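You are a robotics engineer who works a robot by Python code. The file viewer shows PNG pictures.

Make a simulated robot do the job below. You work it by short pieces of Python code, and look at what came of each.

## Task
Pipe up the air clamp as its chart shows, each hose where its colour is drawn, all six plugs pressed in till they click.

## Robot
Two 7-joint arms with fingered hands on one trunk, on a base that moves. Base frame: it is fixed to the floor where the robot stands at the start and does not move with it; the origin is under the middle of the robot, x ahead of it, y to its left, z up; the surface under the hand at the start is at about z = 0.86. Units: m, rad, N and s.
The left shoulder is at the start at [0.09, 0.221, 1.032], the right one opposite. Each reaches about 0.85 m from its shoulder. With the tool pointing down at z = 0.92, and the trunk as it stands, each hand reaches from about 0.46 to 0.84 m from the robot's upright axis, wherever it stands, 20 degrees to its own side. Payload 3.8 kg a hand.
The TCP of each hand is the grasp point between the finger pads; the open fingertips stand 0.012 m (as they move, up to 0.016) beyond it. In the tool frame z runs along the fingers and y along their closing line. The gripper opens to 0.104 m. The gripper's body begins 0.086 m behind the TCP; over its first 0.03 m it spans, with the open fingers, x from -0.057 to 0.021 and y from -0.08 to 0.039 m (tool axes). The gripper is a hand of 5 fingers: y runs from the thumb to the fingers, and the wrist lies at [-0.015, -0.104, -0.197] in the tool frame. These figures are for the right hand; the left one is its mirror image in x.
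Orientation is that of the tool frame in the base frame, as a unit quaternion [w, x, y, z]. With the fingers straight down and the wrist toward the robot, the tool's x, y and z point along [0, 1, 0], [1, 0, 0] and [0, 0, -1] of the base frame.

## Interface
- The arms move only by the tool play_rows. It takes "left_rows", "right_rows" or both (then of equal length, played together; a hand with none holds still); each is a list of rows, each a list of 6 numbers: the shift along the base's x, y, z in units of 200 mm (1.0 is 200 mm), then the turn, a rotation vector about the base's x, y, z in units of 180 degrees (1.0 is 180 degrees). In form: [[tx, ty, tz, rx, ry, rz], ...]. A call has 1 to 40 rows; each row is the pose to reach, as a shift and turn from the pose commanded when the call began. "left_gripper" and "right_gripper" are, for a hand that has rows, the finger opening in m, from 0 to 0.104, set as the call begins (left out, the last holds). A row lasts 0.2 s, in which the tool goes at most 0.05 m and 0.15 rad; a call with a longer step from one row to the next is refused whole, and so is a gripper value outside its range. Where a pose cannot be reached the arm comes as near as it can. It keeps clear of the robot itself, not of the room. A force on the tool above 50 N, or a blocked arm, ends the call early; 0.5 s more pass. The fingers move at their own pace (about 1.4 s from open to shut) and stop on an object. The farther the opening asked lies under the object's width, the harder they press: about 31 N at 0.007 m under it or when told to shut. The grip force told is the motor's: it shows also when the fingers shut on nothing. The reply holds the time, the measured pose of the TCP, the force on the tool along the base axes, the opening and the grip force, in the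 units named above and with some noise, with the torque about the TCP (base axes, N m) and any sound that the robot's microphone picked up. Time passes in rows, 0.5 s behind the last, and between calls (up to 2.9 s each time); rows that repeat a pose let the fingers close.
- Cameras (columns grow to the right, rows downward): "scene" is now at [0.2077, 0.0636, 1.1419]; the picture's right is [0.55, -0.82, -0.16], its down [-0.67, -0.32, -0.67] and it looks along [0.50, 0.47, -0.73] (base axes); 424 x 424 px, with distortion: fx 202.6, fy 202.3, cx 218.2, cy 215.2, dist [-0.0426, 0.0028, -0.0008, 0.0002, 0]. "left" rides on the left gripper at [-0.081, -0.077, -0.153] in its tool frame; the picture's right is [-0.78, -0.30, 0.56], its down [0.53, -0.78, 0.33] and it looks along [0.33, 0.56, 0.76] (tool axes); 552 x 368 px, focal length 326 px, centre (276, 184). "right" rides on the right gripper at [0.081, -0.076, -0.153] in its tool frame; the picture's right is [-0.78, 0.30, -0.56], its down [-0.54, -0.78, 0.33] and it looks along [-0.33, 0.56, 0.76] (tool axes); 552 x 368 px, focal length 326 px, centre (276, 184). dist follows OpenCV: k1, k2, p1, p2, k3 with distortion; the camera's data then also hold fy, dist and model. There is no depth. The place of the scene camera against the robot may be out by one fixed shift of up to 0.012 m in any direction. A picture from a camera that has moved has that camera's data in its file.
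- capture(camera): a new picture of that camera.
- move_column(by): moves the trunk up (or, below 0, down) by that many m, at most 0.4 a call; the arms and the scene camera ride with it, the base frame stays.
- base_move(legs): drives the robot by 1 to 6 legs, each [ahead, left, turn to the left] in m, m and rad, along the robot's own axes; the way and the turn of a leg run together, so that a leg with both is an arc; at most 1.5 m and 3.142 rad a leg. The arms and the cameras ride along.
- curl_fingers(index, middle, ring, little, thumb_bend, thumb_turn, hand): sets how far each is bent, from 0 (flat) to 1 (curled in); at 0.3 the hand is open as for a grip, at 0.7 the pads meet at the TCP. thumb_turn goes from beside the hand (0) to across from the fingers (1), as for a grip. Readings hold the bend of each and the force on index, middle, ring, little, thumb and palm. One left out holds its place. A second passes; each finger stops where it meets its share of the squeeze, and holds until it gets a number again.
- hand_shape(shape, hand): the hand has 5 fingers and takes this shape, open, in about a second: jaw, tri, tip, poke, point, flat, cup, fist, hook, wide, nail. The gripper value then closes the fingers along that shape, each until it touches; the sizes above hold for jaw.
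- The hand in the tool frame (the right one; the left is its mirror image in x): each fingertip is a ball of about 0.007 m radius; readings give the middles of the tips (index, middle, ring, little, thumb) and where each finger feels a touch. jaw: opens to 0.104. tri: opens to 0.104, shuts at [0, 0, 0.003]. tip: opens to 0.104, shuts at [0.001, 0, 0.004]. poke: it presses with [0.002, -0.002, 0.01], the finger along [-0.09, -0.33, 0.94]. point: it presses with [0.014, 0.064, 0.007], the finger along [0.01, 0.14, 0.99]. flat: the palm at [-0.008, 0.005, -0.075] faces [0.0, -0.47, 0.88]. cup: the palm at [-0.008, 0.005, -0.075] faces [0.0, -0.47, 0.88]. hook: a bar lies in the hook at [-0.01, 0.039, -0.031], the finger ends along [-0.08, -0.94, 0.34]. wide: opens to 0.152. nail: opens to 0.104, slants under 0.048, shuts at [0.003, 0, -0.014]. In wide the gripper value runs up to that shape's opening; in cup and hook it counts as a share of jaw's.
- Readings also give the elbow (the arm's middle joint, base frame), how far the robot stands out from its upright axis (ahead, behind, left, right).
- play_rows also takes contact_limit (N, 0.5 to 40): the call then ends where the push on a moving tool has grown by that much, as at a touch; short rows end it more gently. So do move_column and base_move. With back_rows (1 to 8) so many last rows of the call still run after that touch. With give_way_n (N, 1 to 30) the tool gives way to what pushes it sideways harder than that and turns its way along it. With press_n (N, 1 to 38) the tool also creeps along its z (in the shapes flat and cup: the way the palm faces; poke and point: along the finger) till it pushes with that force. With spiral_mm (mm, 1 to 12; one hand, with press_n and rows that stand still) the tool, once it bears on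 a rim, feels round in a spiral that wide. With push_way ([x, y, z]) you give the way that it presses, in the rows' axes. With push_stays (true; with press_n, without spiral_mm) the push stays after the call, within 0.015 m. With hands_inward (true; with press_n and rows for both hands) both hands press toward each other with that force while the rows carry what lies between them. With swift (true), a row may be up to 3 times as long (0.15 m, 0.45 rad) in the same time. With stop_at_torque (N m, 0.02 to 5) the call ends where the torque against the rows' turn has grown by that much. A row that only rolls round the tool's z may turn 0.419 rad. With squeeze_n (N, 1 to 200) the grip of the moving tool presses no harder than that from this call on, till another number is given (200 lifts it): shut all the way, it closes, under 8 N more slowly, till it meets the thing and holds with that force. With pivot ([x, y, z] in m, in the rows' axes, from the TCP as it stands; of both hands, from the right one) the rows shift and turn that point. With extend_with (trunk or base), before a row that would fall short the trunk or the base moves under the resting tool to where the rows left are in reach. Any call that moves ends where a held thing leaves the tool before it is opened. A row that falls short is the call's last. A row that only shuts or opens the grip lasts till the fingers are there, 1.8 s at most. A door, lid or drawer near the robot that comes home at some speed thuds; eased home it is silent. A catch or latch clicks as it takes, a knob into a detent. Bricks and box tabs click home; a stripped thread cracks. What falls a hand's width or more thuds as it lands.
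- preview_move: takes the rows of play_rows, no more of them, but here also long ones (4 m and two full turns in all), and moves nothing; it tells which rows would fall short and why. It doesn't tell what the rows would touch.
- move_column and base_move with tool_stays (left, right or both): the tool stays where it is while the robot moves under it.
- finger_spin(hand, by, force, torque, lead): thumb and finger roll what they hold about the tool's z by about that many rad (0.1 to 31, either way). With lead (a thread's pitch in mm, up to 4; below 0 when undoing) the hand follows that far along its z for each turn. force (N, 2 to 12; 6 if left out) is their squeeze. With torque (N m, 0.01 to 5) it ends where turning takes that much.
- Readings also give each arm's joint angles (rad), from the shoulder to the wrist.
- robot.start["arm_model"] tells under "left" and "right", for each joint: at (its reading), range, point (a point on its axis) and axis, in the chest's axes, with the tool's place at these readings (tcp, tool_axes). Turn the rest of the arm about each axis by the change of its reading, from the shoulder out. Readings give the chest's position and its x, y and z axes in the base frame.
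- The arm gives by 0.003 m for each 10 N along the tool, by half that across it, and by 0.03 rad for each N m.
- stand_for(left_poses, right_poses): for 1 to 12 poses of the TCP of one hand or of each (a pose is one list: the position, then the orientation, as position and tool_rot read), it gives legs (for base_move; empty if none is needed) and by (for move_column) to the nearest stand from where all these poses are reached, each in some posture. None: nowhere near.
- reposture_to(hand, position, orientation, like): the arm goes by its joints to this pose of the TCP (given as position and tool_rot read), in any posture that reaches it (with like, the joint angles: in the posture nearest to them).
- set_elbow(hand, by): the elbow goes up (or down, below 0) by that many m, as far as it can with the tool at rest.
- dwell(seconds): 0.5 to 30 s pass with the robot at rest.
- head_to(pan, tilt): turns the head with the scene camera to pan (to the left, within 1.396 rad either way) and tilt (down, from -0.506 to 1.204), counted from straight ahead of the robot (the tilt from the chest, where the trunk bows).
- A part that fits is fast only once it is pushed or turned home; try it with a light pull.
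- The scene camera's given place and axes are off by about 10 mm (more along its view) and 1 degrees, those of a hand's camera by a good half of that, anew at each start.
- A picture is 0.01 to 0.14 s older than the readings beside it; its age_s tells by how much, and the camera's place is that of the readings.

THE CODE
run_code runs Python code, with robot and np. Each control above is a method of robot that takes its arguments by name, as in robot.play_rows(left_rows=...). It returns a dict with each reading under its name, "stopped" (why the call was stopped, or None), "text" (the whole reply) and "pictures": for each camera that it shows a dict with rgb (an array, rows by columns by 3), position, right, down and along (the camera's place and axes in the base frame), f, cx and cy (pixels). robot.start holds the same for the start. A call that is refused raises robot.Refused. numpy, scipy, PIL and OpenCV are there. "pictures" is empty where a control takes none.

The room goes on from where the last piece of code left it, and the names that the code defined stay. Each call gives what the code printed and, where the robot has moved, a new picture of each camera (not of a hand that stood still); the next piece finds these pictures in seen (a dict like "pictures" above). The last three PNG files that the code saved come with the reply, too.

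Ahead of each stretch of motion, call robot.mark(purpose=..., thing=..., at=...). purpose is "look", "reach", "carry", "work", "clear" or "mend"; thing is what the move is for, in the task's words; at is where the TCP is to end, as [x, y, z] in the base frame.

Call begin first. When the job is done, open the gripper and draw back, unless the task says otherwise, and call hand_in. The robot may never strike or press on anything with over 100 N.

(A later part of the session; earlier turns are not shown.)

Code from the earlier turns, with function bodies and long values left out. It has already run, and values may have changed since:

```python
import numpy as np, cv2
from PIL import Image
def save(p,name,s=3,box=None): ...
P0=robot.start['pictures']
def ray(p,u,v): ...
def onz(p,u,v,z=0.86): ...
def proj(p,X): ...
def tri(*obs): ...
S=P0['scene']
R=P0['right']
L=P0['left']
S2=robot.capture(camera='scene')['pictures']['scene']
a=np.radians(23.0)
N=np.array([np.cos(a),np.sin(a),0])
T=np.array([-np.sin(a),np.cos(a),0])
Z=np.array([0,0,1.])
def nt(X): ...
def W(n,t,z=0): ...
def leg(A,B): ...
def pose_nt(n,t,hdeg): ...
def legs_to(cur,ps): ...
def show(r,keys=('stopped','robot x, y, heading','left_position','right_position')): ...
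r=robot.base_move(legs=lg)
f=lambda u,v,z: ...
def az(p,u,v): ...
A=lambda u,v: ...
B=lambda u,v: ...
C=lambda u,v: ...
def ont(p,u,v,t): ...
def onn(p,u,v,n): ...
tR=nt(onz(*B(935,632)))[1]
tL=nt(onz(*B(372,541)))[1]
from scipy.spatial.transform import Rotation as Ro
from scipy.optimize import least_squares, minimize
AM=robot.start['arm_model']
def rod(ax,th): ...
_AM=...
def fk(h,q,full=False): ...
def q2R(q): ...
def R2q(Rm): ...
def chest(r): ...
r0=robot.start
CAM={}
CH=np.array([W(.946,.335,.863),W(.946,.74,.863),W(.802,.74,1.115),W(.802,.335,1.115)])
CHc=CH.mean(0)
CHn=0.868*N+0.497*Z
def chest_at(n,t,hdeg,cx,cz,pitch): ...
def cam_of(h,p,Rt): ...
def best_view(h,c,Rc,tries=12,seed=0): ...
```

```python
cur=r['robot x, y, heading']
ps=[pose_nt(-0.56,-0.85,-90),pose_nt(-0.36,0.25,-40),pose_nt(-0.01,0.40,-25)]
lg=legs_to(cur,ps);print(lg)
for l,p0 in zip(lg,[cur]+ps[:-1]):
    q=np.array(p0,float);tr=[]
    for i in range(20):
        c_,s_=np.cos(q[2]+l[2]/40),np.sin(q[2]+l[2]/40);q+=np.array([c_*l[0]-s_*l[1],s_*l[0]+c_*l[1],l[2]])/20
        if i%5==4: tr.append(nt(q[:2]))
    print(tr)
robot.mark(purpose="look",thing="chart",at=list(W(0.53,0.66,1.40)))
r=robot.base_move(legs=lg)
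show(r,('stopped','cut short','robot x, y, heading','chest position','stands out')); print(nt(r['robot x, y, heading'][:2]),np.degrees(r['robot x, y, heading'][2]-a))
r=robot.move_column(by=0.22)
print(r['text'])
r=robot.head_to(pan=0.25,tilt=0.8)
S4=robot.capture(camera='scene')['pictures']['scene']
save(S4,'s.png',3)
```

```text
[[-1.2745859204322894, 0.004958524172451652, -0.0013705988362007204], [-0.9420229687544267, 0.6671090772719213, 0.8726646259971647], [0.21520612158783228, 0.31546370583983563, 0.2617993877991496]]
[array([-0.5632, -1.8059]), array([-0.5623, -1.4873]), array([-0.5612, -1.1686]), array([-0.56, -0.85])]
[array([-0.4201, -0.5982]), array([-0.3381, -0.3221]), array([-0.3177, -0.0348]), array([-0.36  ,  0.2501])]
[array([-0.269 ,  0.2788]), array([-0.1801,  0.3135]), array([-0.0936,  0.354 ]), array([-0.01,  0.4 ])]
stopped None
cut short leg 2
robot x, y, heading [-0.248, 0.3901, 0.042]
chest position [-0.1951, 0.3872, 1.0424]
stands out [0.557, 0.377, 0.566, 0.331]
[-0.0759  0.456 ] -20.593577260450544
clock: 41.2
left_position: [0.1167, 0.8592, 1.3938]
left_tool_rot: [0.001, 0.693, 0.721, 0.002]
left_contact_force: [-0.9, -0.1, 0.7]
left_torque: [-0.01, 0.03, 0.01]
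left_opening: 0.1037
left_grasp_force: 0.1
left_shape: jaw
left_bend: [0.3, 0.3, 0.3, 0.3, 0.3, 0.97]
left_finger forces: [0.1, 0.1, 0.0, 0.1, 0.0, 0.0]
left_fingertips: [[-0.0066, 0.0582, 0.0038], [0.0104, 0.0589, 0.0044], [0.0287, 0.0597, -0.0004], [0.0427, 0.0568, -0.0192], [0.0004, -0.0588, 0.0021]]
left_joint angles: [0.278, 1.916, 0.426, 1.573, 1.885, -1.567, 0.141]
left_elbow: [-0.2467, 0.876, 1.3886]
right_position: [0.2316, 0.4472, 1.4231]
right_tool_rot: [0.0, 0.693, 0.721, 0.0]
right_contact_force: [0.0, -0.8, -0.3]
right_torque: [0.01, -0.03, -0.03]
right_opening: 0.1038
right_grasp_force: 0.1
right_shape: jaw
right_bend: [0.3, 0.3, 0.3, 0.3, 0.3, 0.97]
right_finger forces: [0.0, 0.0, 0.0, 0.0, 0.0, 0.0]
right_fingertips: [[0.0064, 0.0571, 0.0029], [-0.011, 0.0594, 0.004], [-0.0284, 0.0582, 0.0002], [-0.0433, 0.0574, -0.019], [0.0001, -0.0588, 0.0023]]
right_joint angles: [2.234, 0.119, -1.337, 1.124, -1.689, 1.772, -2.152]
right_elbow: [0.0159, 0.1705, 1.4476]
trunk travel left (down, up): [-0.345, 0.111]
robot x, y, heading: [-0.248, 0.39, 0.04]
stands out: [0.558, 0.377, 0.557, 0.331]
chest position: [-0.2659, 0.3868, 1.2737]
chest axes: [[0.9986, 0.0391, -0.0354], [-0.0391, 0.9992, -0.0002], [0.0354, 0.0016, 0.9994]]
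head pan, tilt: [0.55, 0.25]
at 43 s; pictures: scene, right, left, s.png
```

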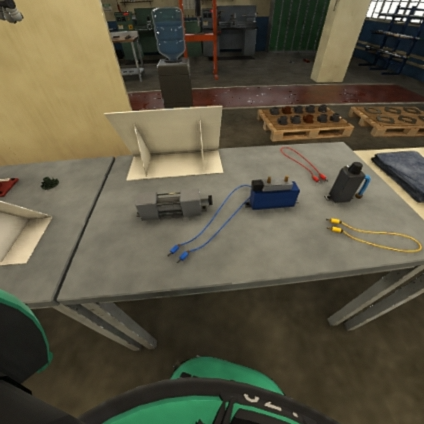

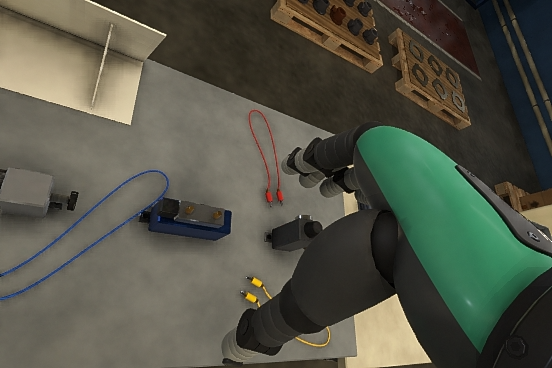

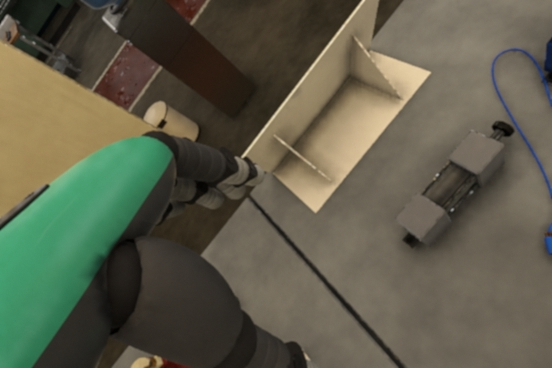

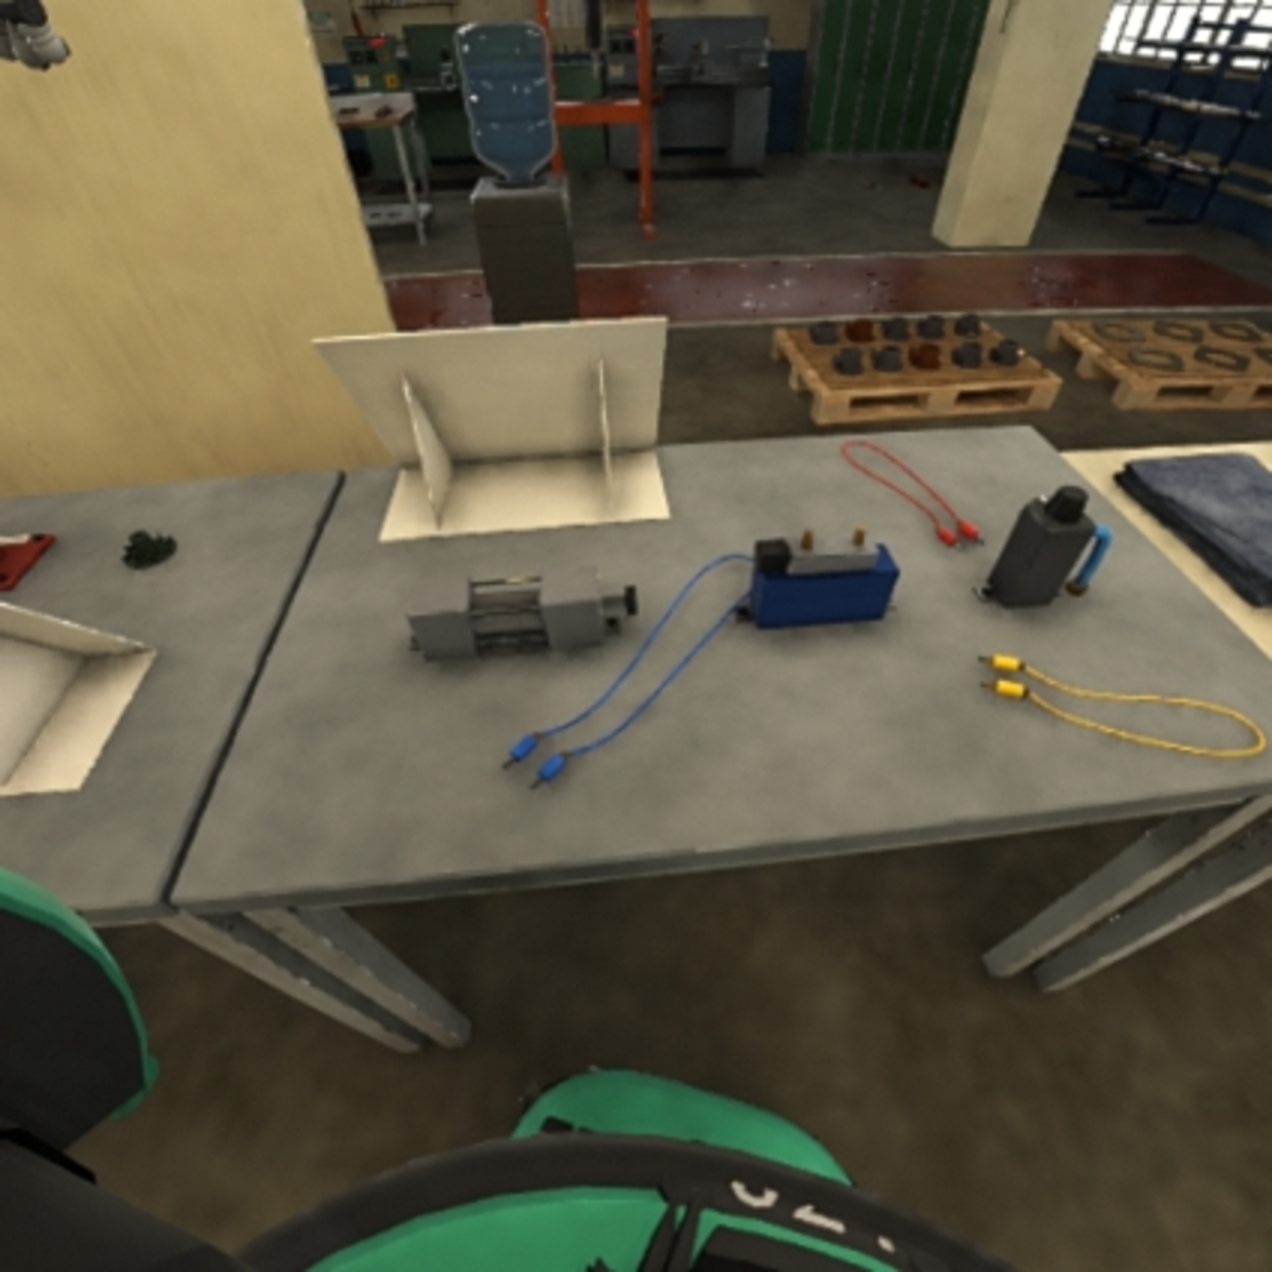

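```python
R4=seen['right'];L4=seen['left']
for nme,(u,v) in dict(chartBL=(381,541),chartBR=(668,518),valveL=(757,627),valveR=(882,619),cylL=(426,658),regL=(1003,607),regR=(1050,604),corner=(1030,426),edge=(170,903),edge2=(900,826)).items(): print(nme,nt(onz(S4,u/3-.33,v/3-.33)))
print('legs',nt(onz(S4,468/3,1040/3,0)),nt(onz(S4,990/3,970/3,0)))
print('R4 chartBR',nt(onz(R4,131,124)),'L4',nt(onz(L4,431,72)),nt(onz(L4,316,212)))
def sd_box(P,lo,hi):
    d=np.maximum(np.array(lo)-P,P-np.array(hi)); return np.linalg.norm(np.maximum(d,0),axis=1)+np.minimum(d.max(1),0)
BOX=dict(table=([.262,-2.3,.82],[.985,2.8,.86]),cyl=([.52,.39,.8],[.595,.665,.935]),valve=([.525,.10,.8],[.58,.27,.975]),reg=([.525,-.17,.8],[.60,-.05,1.015]),nb=([.3,.92,.8],[.7,1.4,1.12]))
MNT=np.stack([N,T,Z])
def sd_all(Pw,skip=()):
    P=np.atleast_2d(Pw)@MNT.T
    ds=[sd_box(P,*b) for k,b in BOX.items() if k not in skip]
    dch=np.maximum(sd_box(P,[.775,.33,.8],[.95,.745,1.118]),P[:,0]*.868+P[:,2]*.497-1.2485)
    return np.min(ds+[dch],0)
HS=np.array([[.006,.059,.003,.008],[-.011,.059,.004,.008],[-.028,.06,0,.008],[-.043,.057,-.019,.008],[0,-.06,.002,.008],[0,-.057,-.04,.013],[0,-.045,-.08,.02],[.008,.06,-.035,.012],[-.035,.06,-.04,.018],[.002,.035,-.075,.02],[-.038,.035,-.08,.02],[-.017,-.015,-.11,.042],[-.015,-.06,-.15,.04],[-.015,-.104,-.197,.045],[.081,-.076,-.155,.032]])
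def body(h,q,c,Rc):
    p,Rt,pts,axs=fk(h,q,True);H=HS.copy()
    if h=='left':H[:,0]*=-1
    P=p+H[:,:3]@Rt.T;el=pts[3];wr=pts[5];sh=pts[1]
    arm=[sh+(el-sh)*s for s in(.5,1)]+[el+(wr-el)*s for s in(.25,.5,.75)]
    P=np.vstack([P,arm]);return c+P@Rc.T,np.r_[H[:,3],.055,.065,.045,.04,.04]
def clear(h,q,c,Rc,skip=()):
    P,rad=body(h,q,c,Rc);return sd_all(P,skip)-rad
def view_opt(h,c,Rc,pts,nrm,q0=None,tries=6,zmin=None,seed=0,marg=0.025,wq=0.0):
    rg=np.random.default_rng(seed);m=_AM[h];best=None;pts=np.array(pts);ctr=pts.mean(0)
    def cost(q,info=False):
        p,Rt=fk(h,q);o,Rk=cam_of(h,c+Rc@p,Rc@Rt)
        k=(pts-o)@Rk;k/=np.linalg.norm(k,axis=1)[:,None]
        if h=='right':k[:,0]*=-1
        pen=0
        for nn in ([0,1,.50],[0,-1,.50],[-1,0,.78],[.85,-.53,.0]):
            nn=np.array(nn)/np.linalg.norm(nn);pen+=np.sum(np.minimum(k@nn,0)**2)
        d=ctr-o;D=np.linalg.norm(d);res=-(d@nrm)/D/max(D,.2)
        cl=clear(h,q,c,Rc)
        if info:return dict(cam=nt(o),tcp=nt(c+Rc@p),pxmm=res*.326,pen=pen,cl=cl.min())
        return -res+100*pen+3000*np.sum(np.minimum(cl-marg,0)**2)+(wq*np.sum((q-q0)**2) if q0 is not None else 0)
    for i in range(tries):
        qq=m['rng'][:,0]+(m['rng'][:,1]-m['rng'][:,0])*rg.uniform(.2,.8,7)
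        if q0 is not None: qq=np.array(q0)+rg.normal(0,.5,7)*(i>0)
        bd=[(l+.12,u-.12) for l,u in m['rng']];bd[3]=(.35,2.4)
        s=minimize(cost,qq,bounds=bd,method='L-BFGS-B',options=dict(maxiter=80))
        if best is None or s.fun<best.fun: best=s
    return best.x,cost(best.x,True)
qL=np.array(r['left_joint angles'])
import time;t0=time.time()
for st in [(0.02,0.36,-30),(0.02,0.45,-45)]:
    c,Rc=chest_at(*st,-.018,1.274,.035)
    print(st,view_opt('left',c,Rc,CH,CHn,q0=qL,wq=0.005))
    print(st,view_opt('left',c,Rc,[W(.58,.44,.86),W(.58,.645,.86),W(.58,.44,.93),W(.58,.645,.93)],N,q0=qL,wq=0.005))
print(time.time()-t0)
```

```text
chartBL [0.7591 0.7506 0.86  ]
chartBR [0.7608 0.3413 0.86  ]
valveL [0.5288 0.2627 0.86  ]
valveR [0.5238 0.1077 0.86  ]
cylL [0.5257 0.6543 0.86  ]
regL [ 0.5261 -0.0521  0.86  ]
regR [ 0.5241 -0.1152  0.86  ]
corner [ 0.9611 -0.3356  0.86  ]
edge [0.2607 0.8424 0.86  ]
edge2 [0.2608 0.1881 0.86  ]
legs [0.2886 0.7901 0.    ] [ 0.2883 -0.2889  0.    ]
R4 chartBR [0.7762 0.3515 0.86  ] L4 [0.7615 0.3621 0.86  ] [0.7596 0.7824 0.86  ]
(0.02, 0.36, -30) (array([-1.0086,  2.4456,  0.8854,  0.5359,  1.8915, -1.6948,  1.5922]), {'cam': array([0.8332, 0.5002, 1.4014]), 'tcp': array([0.7643, 0.5123, 1.2276]), 'pxmm': np.float64(0.31917119560866825), 'pen': np.float64(7.217461024908303e-05), 'cl': np.float64(0.06999736388118322)})
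(0.02, 0.36, -30) (array([ 1.4385,  1.2293, -1.6255,  1.2303,  1.9819, -1.8871,  2.586 ]), {'cam': array([0.7166, 0.6064, 1.0813]), 'tcp': array([0.5704, 0.5336, 0.9896]), 'pxmm': np.float64(0.7749280314089153), 'pen': np.float64(0.0), 'cl': np.float64(0.023071204489920845)})
(0.02, 0.45, -45) (array([-0.0684,  2.0444, -0.0431,  1.0726,  2.1225, -1.4892,  1.6541]), {'cam': array([0.8206, 0.632 , 1.4091]), 'tcp': array([0.7601, 0.6024, 1.2342]), 'pxmm': np.float64(0.281301374256047), 'pen': np.float64(8.933332232278057e-05), 'cl': np.float64(0.06538056345740892)})
(0.02, 0.45, -45) (array([-0.1194,  1.5319, -0.119 ,  1.4315,  2.0859, -1.8807,  2.3346]), {'cam': array([0.7174, 0.611 , 1.059 ]), 'tcp': array([0.5472, 0.5643, 0.996 ]), 'pxmm': np.float64(0.8873180231722277), 'pen': np.float64(0.000449381943392932), 'cl': np.float64(0.022374595304626606)})
28.31721043586731
at 43 s; pictures: none, as the robot has not moved
```

```python
from scipy.spatial.transform import Slerp
from scipy.interpolate import PchipInterpolator
ST={'r':r}
def pose(h,rr=None):
    rr=rr or ST['r']; return np.array(rr[h+'_position']),q2R(rr[h+'_tool_rot'])
def mkpath(p0,R0,wps,v=0.036,w=0.125,ease=True,nmin=2,n=None):
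    P=np.array([p0]+[x[0] for x in wps]);Rs=Ro.from_matrix([R0]+[x[1] for x in wps])
    seg=np.maximum(np.linalg.norm(np.diff(P,axis=0),axis=1)/v,(Rs[1:]*Rs[:-1].inv()).magnitude()/w)+1e-3
    s=np.r_[0,np.cumsum(seg)]
    fp=PchipInterpolator(s,P) if len(P)>2 else (lambda u:P[0]+np.outer(u/s[-1],P[1]-P[0]))
    fr=Slerp(s,Rs)
    n_=n or max(nmin,int(np.ceil(s[-1]+(2 if ease else 0))))
    while True:
        wt=np.ones(n_)
        if ease and n_>=4: wt[0]=.5;wt[-1]=.3;wt[-2]=.7
        u=np.clip(np.cumsum(wt)/wt.sum()*s[-1],0,s[-1])
        Pp=fp(u);Rr=fr(u)
        dp=np.linalg.norm(np.diff(np.vstack([p0,Pp]),axis=0),axis=1).max()
        if dp<0.048 or n: break
        n_+=1
    return Pp,Rr.as_matrix()
def torows(p0,R0,Pp,Rr):
    rv=Ro.from_matrix(Rr@R0.T).as_rotvec()
    return np.hstack([(Pp-p0)/.2,rv/np.pi]).tolist()
def plan(h,wps,**k):
    p0,R0=pose(h);Pp,Rr=mkpath(p0,R0,wps,**k);return torows(p0,R0,Pp,Rr),Pp,Rr
def ik_track(h,Pp,Rr,q0,c,Rc,skip=()):
    q=np.array(q0,float);m=_AM[h];out=[]
    for p,Rt in zip(Pp,Rr):
        pc=Rc.T@(p-c);Rtc=Rc.T@Rt
        for it in range(30):
            pp,RR,pts,axs=fk(h,q,True);e=np.r_[pc-pp,.3*Ro.from_matrix(Rtc@RR.T).as_rotvec()]
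            if np.linalg.norm(e)<2e-4:break
            J=np.vstack([np.cross(axs,pp-pts).T,.3*axs.T])
            mid=m['rng'].mean(1);hw=(m['rng'][:,1]-m['rng'][:,0])/2
            g=-((q-mid)/hw)**7*0.15
            Ji=J.T@np.linalg.inv(J@J.T+1e-4*np.eye(6))
            q=np.clip(q+np.clip(Ji@e+(np.eye(7)-Ji@J)@g,-.3,.3),m['rng'][:,0]+.02,m['rng'][:,1]-.02)
        out.append((q.copy(),np.linalg.norm(e),clear(h,q,c,Rc,skip).min()))
    return out
def upd(rr):
    ST['r']=rr; return rr
def stand(rr=None):
    x=(rr or ST['r'])['robot x, y, heading']; return np.r_[nt(x[:2]),np.degrees(x[2]-a)]
robot.mark(purpose="look",thing="chart",at=list(W(0.76,0.52,1.23)))
r=upd(robot.base_move(legs=legs_to(r['robot x, y, heading'],[pose_nt(0.02,0.37,-30)])))
show(r,('stopped','cut short','chest position','stands out'));print(stand())
c,Rc=chest(r);qL=np.array(r['left_joint angles'])
q1,inf=view_opt('left',c,Rc,CH,CHn,q0=qL,wq=0.03,tries=3);print(q1,inf)
p1,R1=fk('left',q1);p1=c+Rc@p1;R1=Rc@R1;print(MNT@R1)
rows,Pp,Rr=plan('left',[(p1,R1)])
print(len(rows));print(robot.preview_move(left_rows=rows)['text'])
for o in ik_track('left',Pp,Rr,qL,c,Rc)[::3]:print(o)
```

```text
stopped None
cut short None
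chest position [-0.1451, 0.3474, 1.2737]
stands out [0.559, 0.354, 0.555, 0.35]
[  0.0165   0.3696 -30.3339]
[-0.9754  2.4456  0.7489  0.4788  2.0381 -1.681   1.4928] {'cam': array([0.8321, 0.5284, 1.4078]), 'tcp': array([0.7622, 0.5349, 1.2341]), 'pxmm': np.float64(0.3159477630234759), 'pen': np.float64(6.776923176972109e-05), 'cl': np.float64(0.07440712309841155)}
[[-0.9657  0.2489 -0.0742]
 [ 0.2514  0.8236 -0.5084]
 [-0.0654 -0.5096 -0.8579]]
18
every row is in reach
left fingertips at the last pose, as now bent (base frame): [[0.492, 0.839, 1.203], [0.475, 0.837, 1.2], [0.458, 0.837, 1.202], [0.441, 0.842, 1.219], [0.497, 0.738, 1.263]]
(array([ 0.2568,  1.9381,  0.4119,  1.5593,  1.8885, -1.5551,  0.1871]), np.float64(1.0021327953051205e-05), np.float64(0.2418385342974414))
(array([ 0.1369,  2.0247,  0.353 ,  1.516 ,  1.8671, -1.4772,  0.491 ]), np.float64(1.3974723206248265e-05), np.float64(0.24394328421026812))
(array([-0.0383,  2.1227,  0.3387,  1.4212,  1.8912, -1.4324,  0.7836]), np.float64(1.6738371031940582e-05), np.float64(0.200677492046084))
(array([-0.2518,  2.2152,  0.3649,  1.2688,  1.9503, -1.4325,  1.0502]), np.float64(2.7764183300094467e-05), np.float64(0.15996529267987553))
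(array([-0.4983,  2.3027,  0.428 ,  1.0449,  2.0356, -1.4802,  1.2799]), np.float64(5.352440294751191e-05), np.float64(0.1216616117365241))
(array([-0.8002,  2.4114,  0.53  ,  0.6912,  2.1428, -1.5856,  1.4534]), np.float64(0.00018058137285127137), np.float64(0.08571915146692072))
at 45 s; pictures: scene, right, left
```

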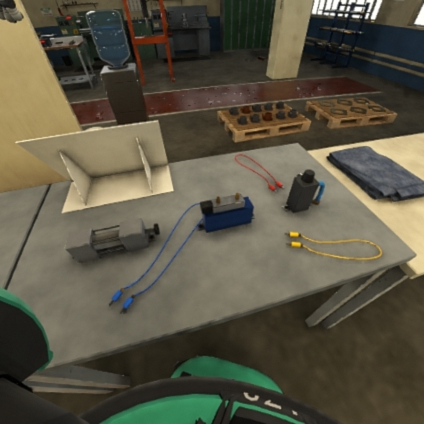

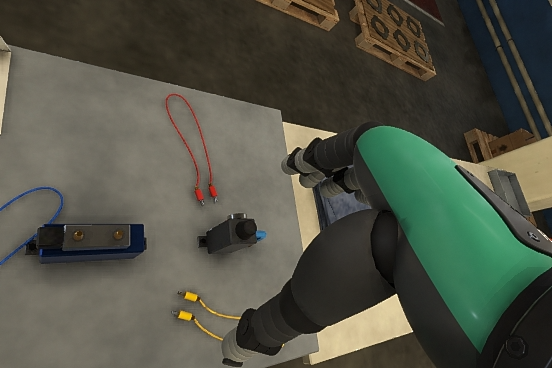

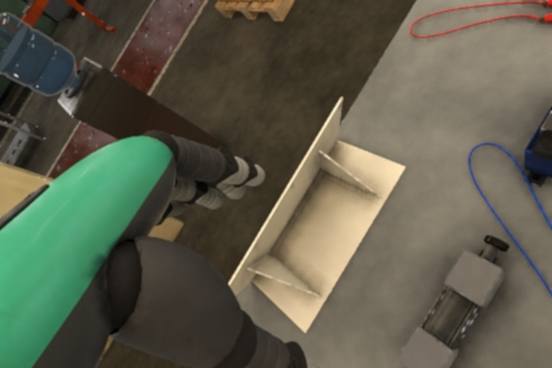

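```python
S5=seen['scene'];R5=seen['right'];L5=seen['left']
r=upd(robot.play_rows(left_rows=rows))
show(r,('stopped','left_position','left_joint angles','chest position'));print(p1)
def cap(cam,n=1):
    ps=[robot.capture(camera=cam)['pictures'][cam] for i in range(n)]
    p=dict(ps[-1]);p['rgb']=np.mean([x['rgb'].astype(float) for x in ps],0).round().astype(np.uint8)
    for k in('position','right','down','along'):p[k]=np.mean([x[k] for x in ps],0)
    return p
L6=cap('left',3)
def rect(p,O,U,V,w,h,ppm):
    xs,ys=np.meshgrid(np.arange(int(w*ppm))/ppm,np.arange(int(h*ppm))/ppm)
    X=O+xs.reshape(-1,1)*U+ys.reshape(-1,1)*V
    uv=proj(p,X).reshape(*xs.shape,2).astype(np.float32)
    return cv2.remap(p['rgb'],uv[...,0],uv[...,1],cv2.INTER_CUBIC)
save(L6,'l.png',3)
Vd=(CH[0]-CH[3])/np.linalg.norm(CH[0]-CH[3])
Image.fromarray(rect(L6,CH[3]-.04*T-.04*Vd,T,Vd,.5,.38,2500)).save('chart.png')
```

```text
stopped None
left_position [0.4899, 0.7911, 1.2338]
left_joint angles [-0.913, 2.491, 0.466, 0.506, 2.279, -1.625, 1.471]
chest position [-0.1458, 0.3474, 1.2733]
[0.4926 0.7902 1.2341]
at 49 s; pictures: scene, left, l.png, chart.png
```

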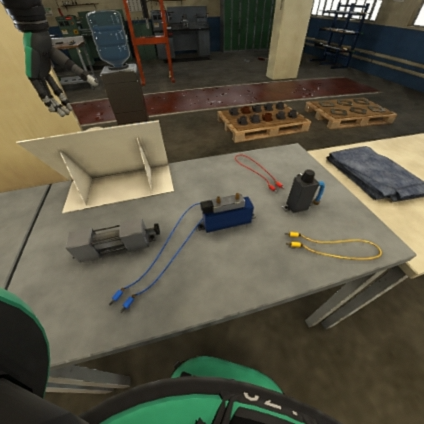

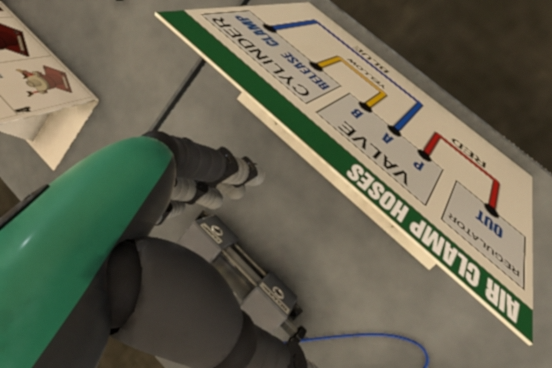

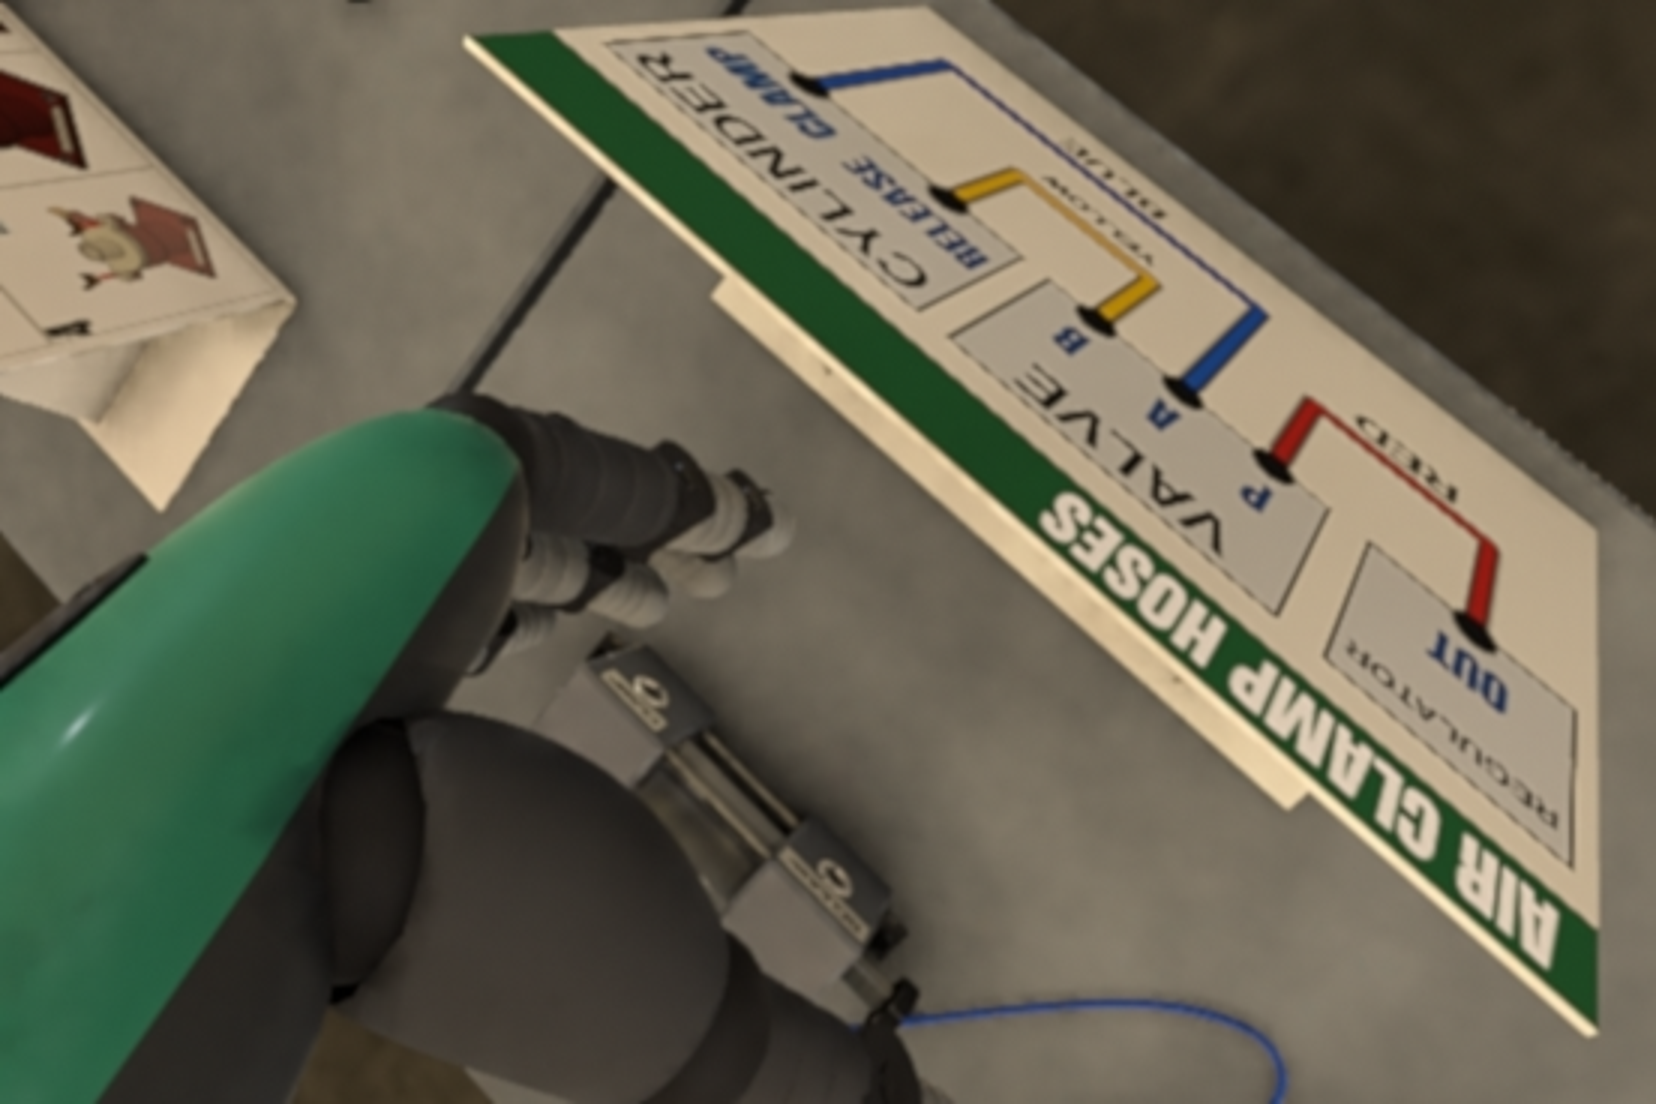

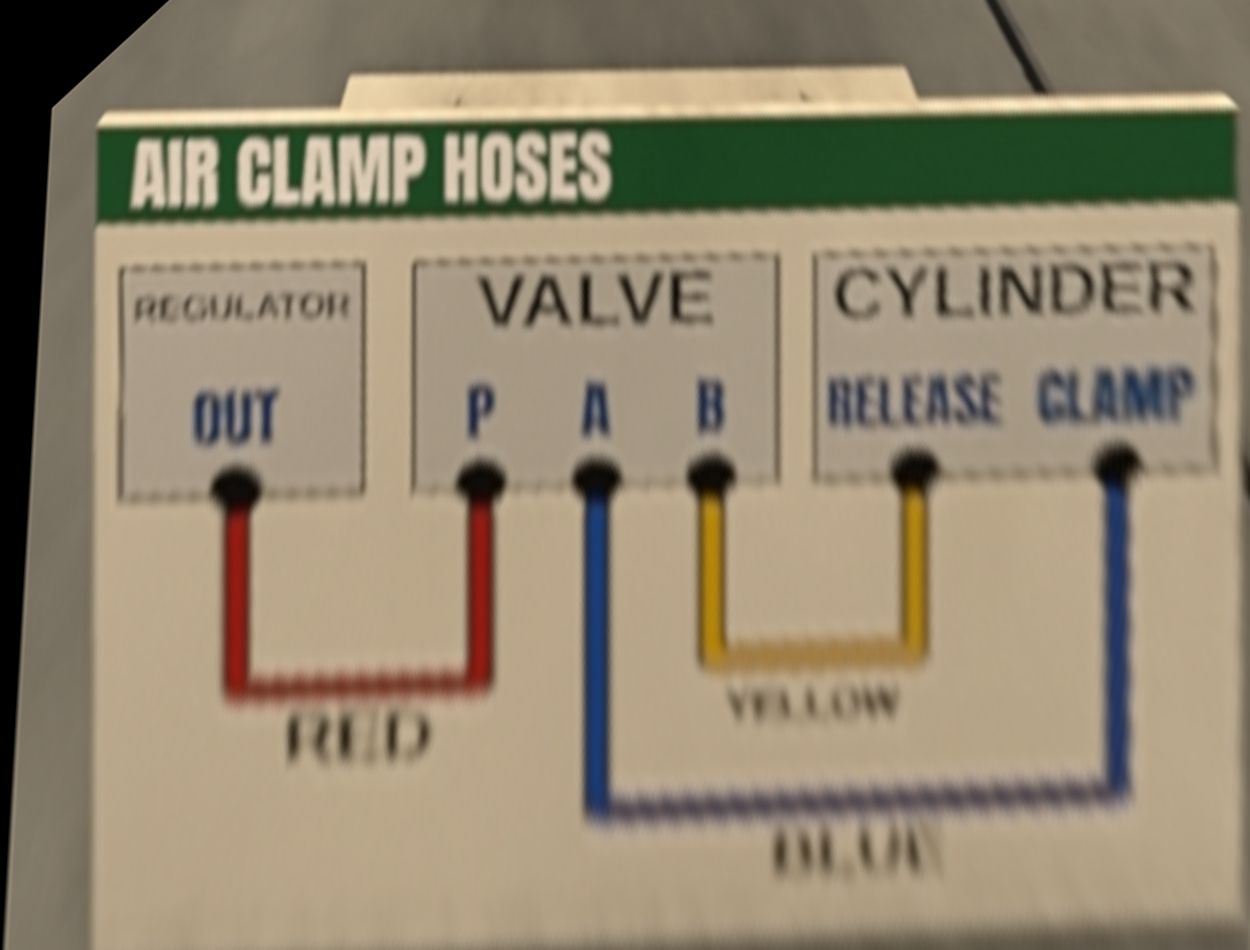

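```python
from PIL import ImageDraw
def crop(p,box,s,grid=10):
    im=Image.fromarray(p['rgb'] if isinstance(p,dict) else p).crop(box).resize(((box[2]-box[0])*s,(box[3]-box[1])*s),Image.BICUBIC)
    return im
def sheet(items,name,size=300,half=15,cols=5,gain=1.0):
    rows=(len(items)+cols-1)//cols;out=Image.new('RGB',(cols*size,rows*size));k=size/(2*half)
    for i,(lab,p,u,v) in enumerate(items):
        M=np.array([[1/k,0,u-half],[0,1/k,v-half]])
        im=cv2.warpAffine(p['rgb'],M,(size,size),flags=cv2.INTER_CUBIC|cv2.WARP_INVERSE_MAP)
        im=Image.fromarray(np.clip(im*float(gain),0,255).astype(np.uint8));d=ImageDraw.Draw(im);h=size/2
        for q in ([h-12,h,h-4,h],[h+4,h,h+12,h],[h,h-12,h,h-4],[h,h+4,h,h+12]): d.line(q,fill=(255,0,255))
        d.text((3,3),f'{i} {lab} {u:.1f},{v:.1f}',fill=(0,255,0));d.rectangle([0,0,size-1,size-1],outline=(0,0,0))
        out.paste(im,((i%cols)*size,(i//cols)*size))
    out.save(name)
PICS=dict(S=S,S2=S2,S4=S4,S5=S5,L=L,L4=L4,L5=L5,L6=L6,R=R,R4=R4,R5=R5)
OBS=[('cBR','S2',350.3,234.8),('cBR','S4',222.3,172.3),('cBR','S5',174,190.5),('cBR','L',266,235),('cBR','L4',431,72),('cBR','L5',405,167),('cBR','L6',431,269.5),('cBR','R4',131,124),
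('cBL','S',60.7,152),('cBL','S2',256.5,219.7),('cBL','S4',126.7,180),('cBL','S5',62,212),('cBL','L4',316,212),('cBL','L5',306,332),('cBL','L6',237,98),
('cTR','S',124.2,42.5),('cTR','S2',347.5,146.2),('cTR','S4',222,105.7),('cTR','S5',160,120),('cTR','L5',342,96),('cTR','L6',531,345),('cTR','R4',138,34),
('cTL','S',13.3,72.3),('cTL','S2',250.3,163.3),('cTL','S4',104,113),('cTL','S5',17,141),('cTL','L6',154,12),
('tFR','S',373,102),('tFR','S4',343,141.7),('tFR','S5',298,143),('tFR','R',250,52),('tFR','R5',281,110),('tNR','R4',356,356),('tNR','S5',416,256),('tNR','R5',317,349)]
sheet([(n+' '+k,PICS[k],u,v) for n,k,u,v in OBS],'a.png',size=200,half=10,cols=7)
def blobs(p,col,amin=12):
    hsv=cv2.cvtColor(p['rgb'],cv2.COLOR_RGB2HSV);H,Sa,V=[hsv[...,i].astype(int) for i in range(3)]
    m={'r':((H<7)|(H>172))&(Sa>150)&(V>110),'y':(H>19)&(H<32)&(Sa>170)&(V>110),'b':(H>100)&(H<118)&(Sa>150)&(V>115)}[col].astype(np.uint8)
    m2=cv2.morphologyEx(m,cv2.MORPH_OPEN,np.ones((4,4),np.uint8),borderValue=0) if False else cv2.morphologyEx(m,cv2.MORPH_OPEN,cv2.getStructuringElement(cv2.MORPH_ELLIPSE,(5,5)))
    n,lab,st,ce=cv2.connectedComponentsWithStats(m2)
    return [(ce[i],st[i,4]) for i in range(1,n) if st[i,4]>=amin]
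PL=dict(r1=W(.675,-.032,.868),r2=W(.687,-.068,.868),y1=W(.438,-.004,.868),y2=W(.403,.01,.868),b1=W(.388,.524,.868),b2=W(.363,.498,.868))
for k,p in PICS.items():
    for col in 'ryb':
        for ce,ar in blobs(p,col):
            X=nt(onz(p,*ce,.868))
            if min(np.linalg.norm(nt(v)-X) for v in PL.values())<.06: print(k,col,ce,ar,X)
```

```text
S r [276.4062 152.1562] 32 [ 0.6683 -0.0372  0.868 ]
S y [256.4068 225.3644] 118 [ 0.4382 -0.0029  0.868 ]
S y [246.3957 241.6619] 139 [0.4033 0.011  0.868 ]
S b [ 17.5814 242.5116] 43 [0.3622 0.4974 0.868 ]
S4 y [335.5 229. ] 22 [0.3973 0.0136 0.868 ]
S5 y [294.5 244. ] 32 [0.3994 0.0152 0.868 ]
L r [466.1257  48.7382] 191 [ 0.6792 -0.0563  0.868 ]
L r [456.5323  71.5373] 201 [ 0.6685 -0.0191  0.868 ]
L4 b [549.1818 243.5606] 66 [0.3812 0.5594 0.868 ]
L5 r [549.1154   2.3077] 26 [ 0.6842 -0.0516  0.868 ]
L5 r [547.9273  17.7455] 55 [ 0.6708 -0.0168  0.868 ]
R r [ 68.8541 128.7784] 185 [ 0.6769 -0.0298  0.868 ]
R r [ 98.8606 128.9333] 165 [ 0.6884 -0.0661  0.868 ]
R y [  1.9048 300.8571] 42 [ 0.4474 -0.0076  0.868 ]
R y [ 31.0278 331.1701] 288 [ 0.4152 -0.0408  0.868 ]
R4 r [269. 197.] 17 [ 0.6753 -0.026   0.868 ]
R4 y [256.1667 281.963 ] 54 [0.4458 0.0079 0.868 ]
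R4 y [250.6094 297.1562] 64 [0.4101 0.022  0.868 ]
R5 r [212.5758 190.4848] 33 [ 0.6874 -0.0637  0.868 ]
R5 r [198.9574 194.5532] 47 [ 0.6749 -0.0276  0.868 ]
R5 y [190.7215 296.3544] 79 [0.4455 0.0054 0.868 ]
R5 y [184.8046 315.3563] 87 [0.4098 0.02   0.868 ]
at 49 s; pictures: a.png
```

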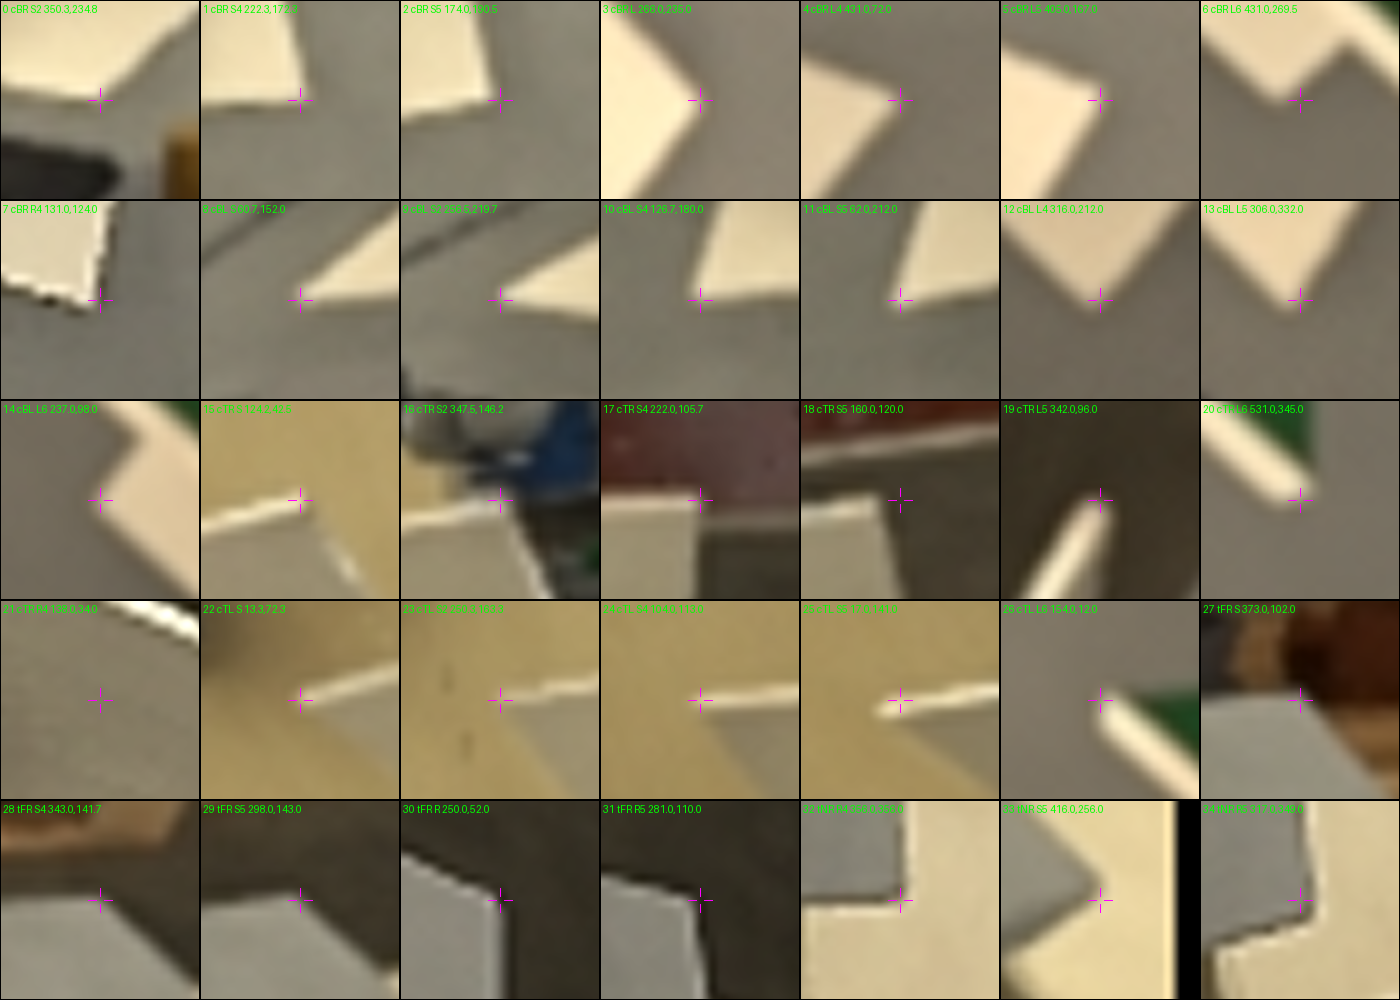

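```python
OBS=[('cBR','S2',350.6,234.8),('cBR','S4',223.1,172.0),('cBR','S5',173.5,190.4),('cBR','L',266.3,235.2),('cBR','L4',431,72),('cBR','L5',405.6,166.4),('cBR','L6',429.0,270),('cBR','R4',130.3,124.8),
('cBL','S',60.3,152.2),('cBL','S2',256.2,219.9),('cBL','S4',125.6,180),('cBL','S5',61.0,213),('cBL','L4',315.6,213),('cBL','L5',305.0,333.2),('cBL','L6',236.2,98.3),
('cTR','S',124.4,42.8),('cTR','S2',347.6,146.6),('cTR','S4',222,105.8),('cTR','S5',157.8,120),('cTR','L5',342.2,95.8),('cTR','L6',531,345),
('cTL','S',13.3,72.6),('cTL','S2',250.3,163.4),('cTL','S4',103.3,113.2),('cTL','S5',14.6,142),('cTL','L6',154,12),
('tFR','S',373.2,101.5),('tFR','S4',343,141.3),('tFR','S5',297.8,142.4),('tFR','R',249.6,52.2),('tFR','R5',280.3,110.2),('tNR','R4',356.3,356),('tNR','S5',416.3,254.8),('tNR','R5',318.3,350.7),
('r1','S',276.4,152.5),('y1','S',256.4,225.4),('y2','S',246.4,241.7),('b2','S',17.6,242.5),('y2','S4',335.8,229.2),('y2','S5',294.5,244),('r2','L',466.1,48.7),('r1','L',456.5,71.5),('r1','R',68.9,128.8),('r2','R',98.9,128.9),('r1','R4',269,197),('y1','R4',256.2,282),('y2','R4',250.6,297.2),('r2','R5',212.6,190.5),('r1','R5',199,194.6),('y1','R5',190.7,296.4),('y2','R5',184.8,315.4)]
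FLAT=dict(cBR=.003,cBL=.003,tFR=0,tNR=0,r1=.0075,r2=.0075,y1=.0075,y2=.0075,b1=.0075,b2=.0075)
MOUNT={k:np.zeros(6) for k in 'SLR'}
def cor(p,k,m=None,extra=None):
    m=MOUNT[k] if m is None else m
    Rk=np.stack([p['right'],p['down'],p['along']],1);U_,_,V_=np.linalg.svd(Rk);Rk=U_@V_
    q=dict(p);q['position']=p['position']+Rk@m[:3];Rk=Rk@Ro.from_rotvec(m[3:]).as_matrix()
    if extra is not None:
        q['position']=q['position']+extra[:3];Rk=Ro.from_rotvec(extra[3:]).as_matrix()@Rk
    q['right'],q['down'],q['along']=Rk.T;return q
def ba(OBS,verbose=True):
    names=sorted({o[0] for o in OBS});pk=sorted({o[1] for o in OBS})
    X0=[]
    for n in names:
        ob=[(PICS[k],u,v) for m,k,u,v in OBS if m==n]
        X0.append(tri(*ob)[0] if len(ob)>1 else onz(*ob[0],.868))
    x0=np.r_[np.zeros(18),.86,np.zeros(2),np.zeros(6*len(pk)),np.ravel(X0)]
    sg=np.array([.004]*3+[.008]*3)
    def res(x,parts=False):
        M={k:x[6*i:6*i+6] for i,k in enumerate('SLR')};E=x[21:21+6*len(pk)].reshape(-1,6);X=x[21+6*len(pk):].reshape(-1,3)
        cp={k:cor(PICS[k],k[0],M[k[0]],E[i]) for i,k in enumerate(pk)}
        e=np.array([proj(cp[k],X[names.index(n)])[0]+x[19:21]-[u,v] for n,k,u,v in OBS])
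        if parts:return M,E,X,e
        return np.r_[e.ravel()/.5,M['S']/sg/1.7,M['L']/sg,M['R']/sg,(x[19:21]+.25)/.25,(E/([.001]*3+[.002]*3)).ravel(),[(X[i,2]-x[18]-FLAT[n])/.001 for i,n in enumerate(names) if n in FLAT]]
    s=least_squares(res,x0,loss='soft_l1',x_scale='jac')
    M,E,X,e=res(s.x,True);cov=np.linalg.pinv(s.jac.T@s.jac)
    if verbose:
        print('table z',s.x[18],np.sqrt(cov[18,18]),'pp',s.x[19:21],'rms',np.sqrt((e**2).mean()))
        for k in M:print(k,M[k])
        for n,x in zip(names,X):print(n,nt(x))
        for o,ee in zip(OBS,e):
            if np.abs(ee).max()>1.2:print(o,ee)
    return M,dict(zip(names,X)),s.x[18],dict(zip(pk,E))
M,XS,ZT,EX=ba(OBS)
```

```text
table z 0.8569138504732636 0.003223101707415064 pp [-0.2461 -0.2469] rms 0.20850384084327978
S [-0.0049 -0.0016 -0.002   0.0038 -0.0135 -0.0072]
L [ 0.0045 -0.0031  0.0098  0.0086 -0.0036 -0.0076]
R [-0.0016  0.0011 -0.0033  0.0021 -0.0002 -0.0016]
b2 [0.3607 0.5248 0.8644]
cBL [0.7657 0.7759 0.8599]
cBR [0.772  0.3543 0.8598]
cTL [0.8071 0.7758 1.1229]
cTR [0.8129 0.3547 1.1224]
r1 [ 0.6769 -0.0264  0.8649]
r2 [ 0.6884 -0.0634  0.8647]
tFR [ 0.9843 -0.3267  0.8568]
tNR [ 0.2722 -0.3264  0.8567]
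y1 [0.4447 0.0064 0.8644]
y2 [0.4088 0.0206 0.8641]
at 49 s; pictures: none, as the robot has not moved
```

```python
MOUNT=M
def c_(t): 
    p,u,v=t; return cor(p,'S'),u,v
print('valve',nt(onz(*c_(A(882,1012)),ZT)),nt(onz(*c_(A(1258,1010)),ZT)),nt(onz(*c_(A(1288,940)),ZT)))
print('cyl',nt(onz(*c_(A(190,1018)),ZT)),nt(onz(*c_(A(503,1018)),ZT)))
print('reg',nt(onz(*c_(C(530,732)),ZT)),nt(onz(*c_(C(762,730)),ZT)))
print('cyl top',nt(onn(*c_(A(65,902)),.527)),nt(onn(*c_(A(403,882)),.527)),nt(onz(*c_(A(478,803)),.929)))
L6c=cor(L6,'L')
print('ports',nt(onn(L6c,648/3-.33,692/3-.33,.587)),nt(onn(L6c,833/3-.33,877/3-.33,.587)))
save(R5,'a.png',5,box=(10,150,290,340))
save(L6,'b.png',8,box=(170,200,320,350))
```

```text
valve [0.5359 0.2769 0.8569] [0.5383 0.1178 0.8569] [0.5796 0.1152 0.8569]
cyl [0.5298 0.6793 0.8569] [0.5308 0.4723 0.8569]
reg [ 0.5364 -0.0439  0.8569] [ 0.5383 -0.1065  0.8569]
cyl top [0.527  0.6747 0.9312] [0.527  0.4589 0.9338] [0.5926 0.4778 0.929 ]
ports [0.587  0.6391 0.9113] [0.587  0.4971 0.9068]
at 49 s; pictures: a.png, b.png
```

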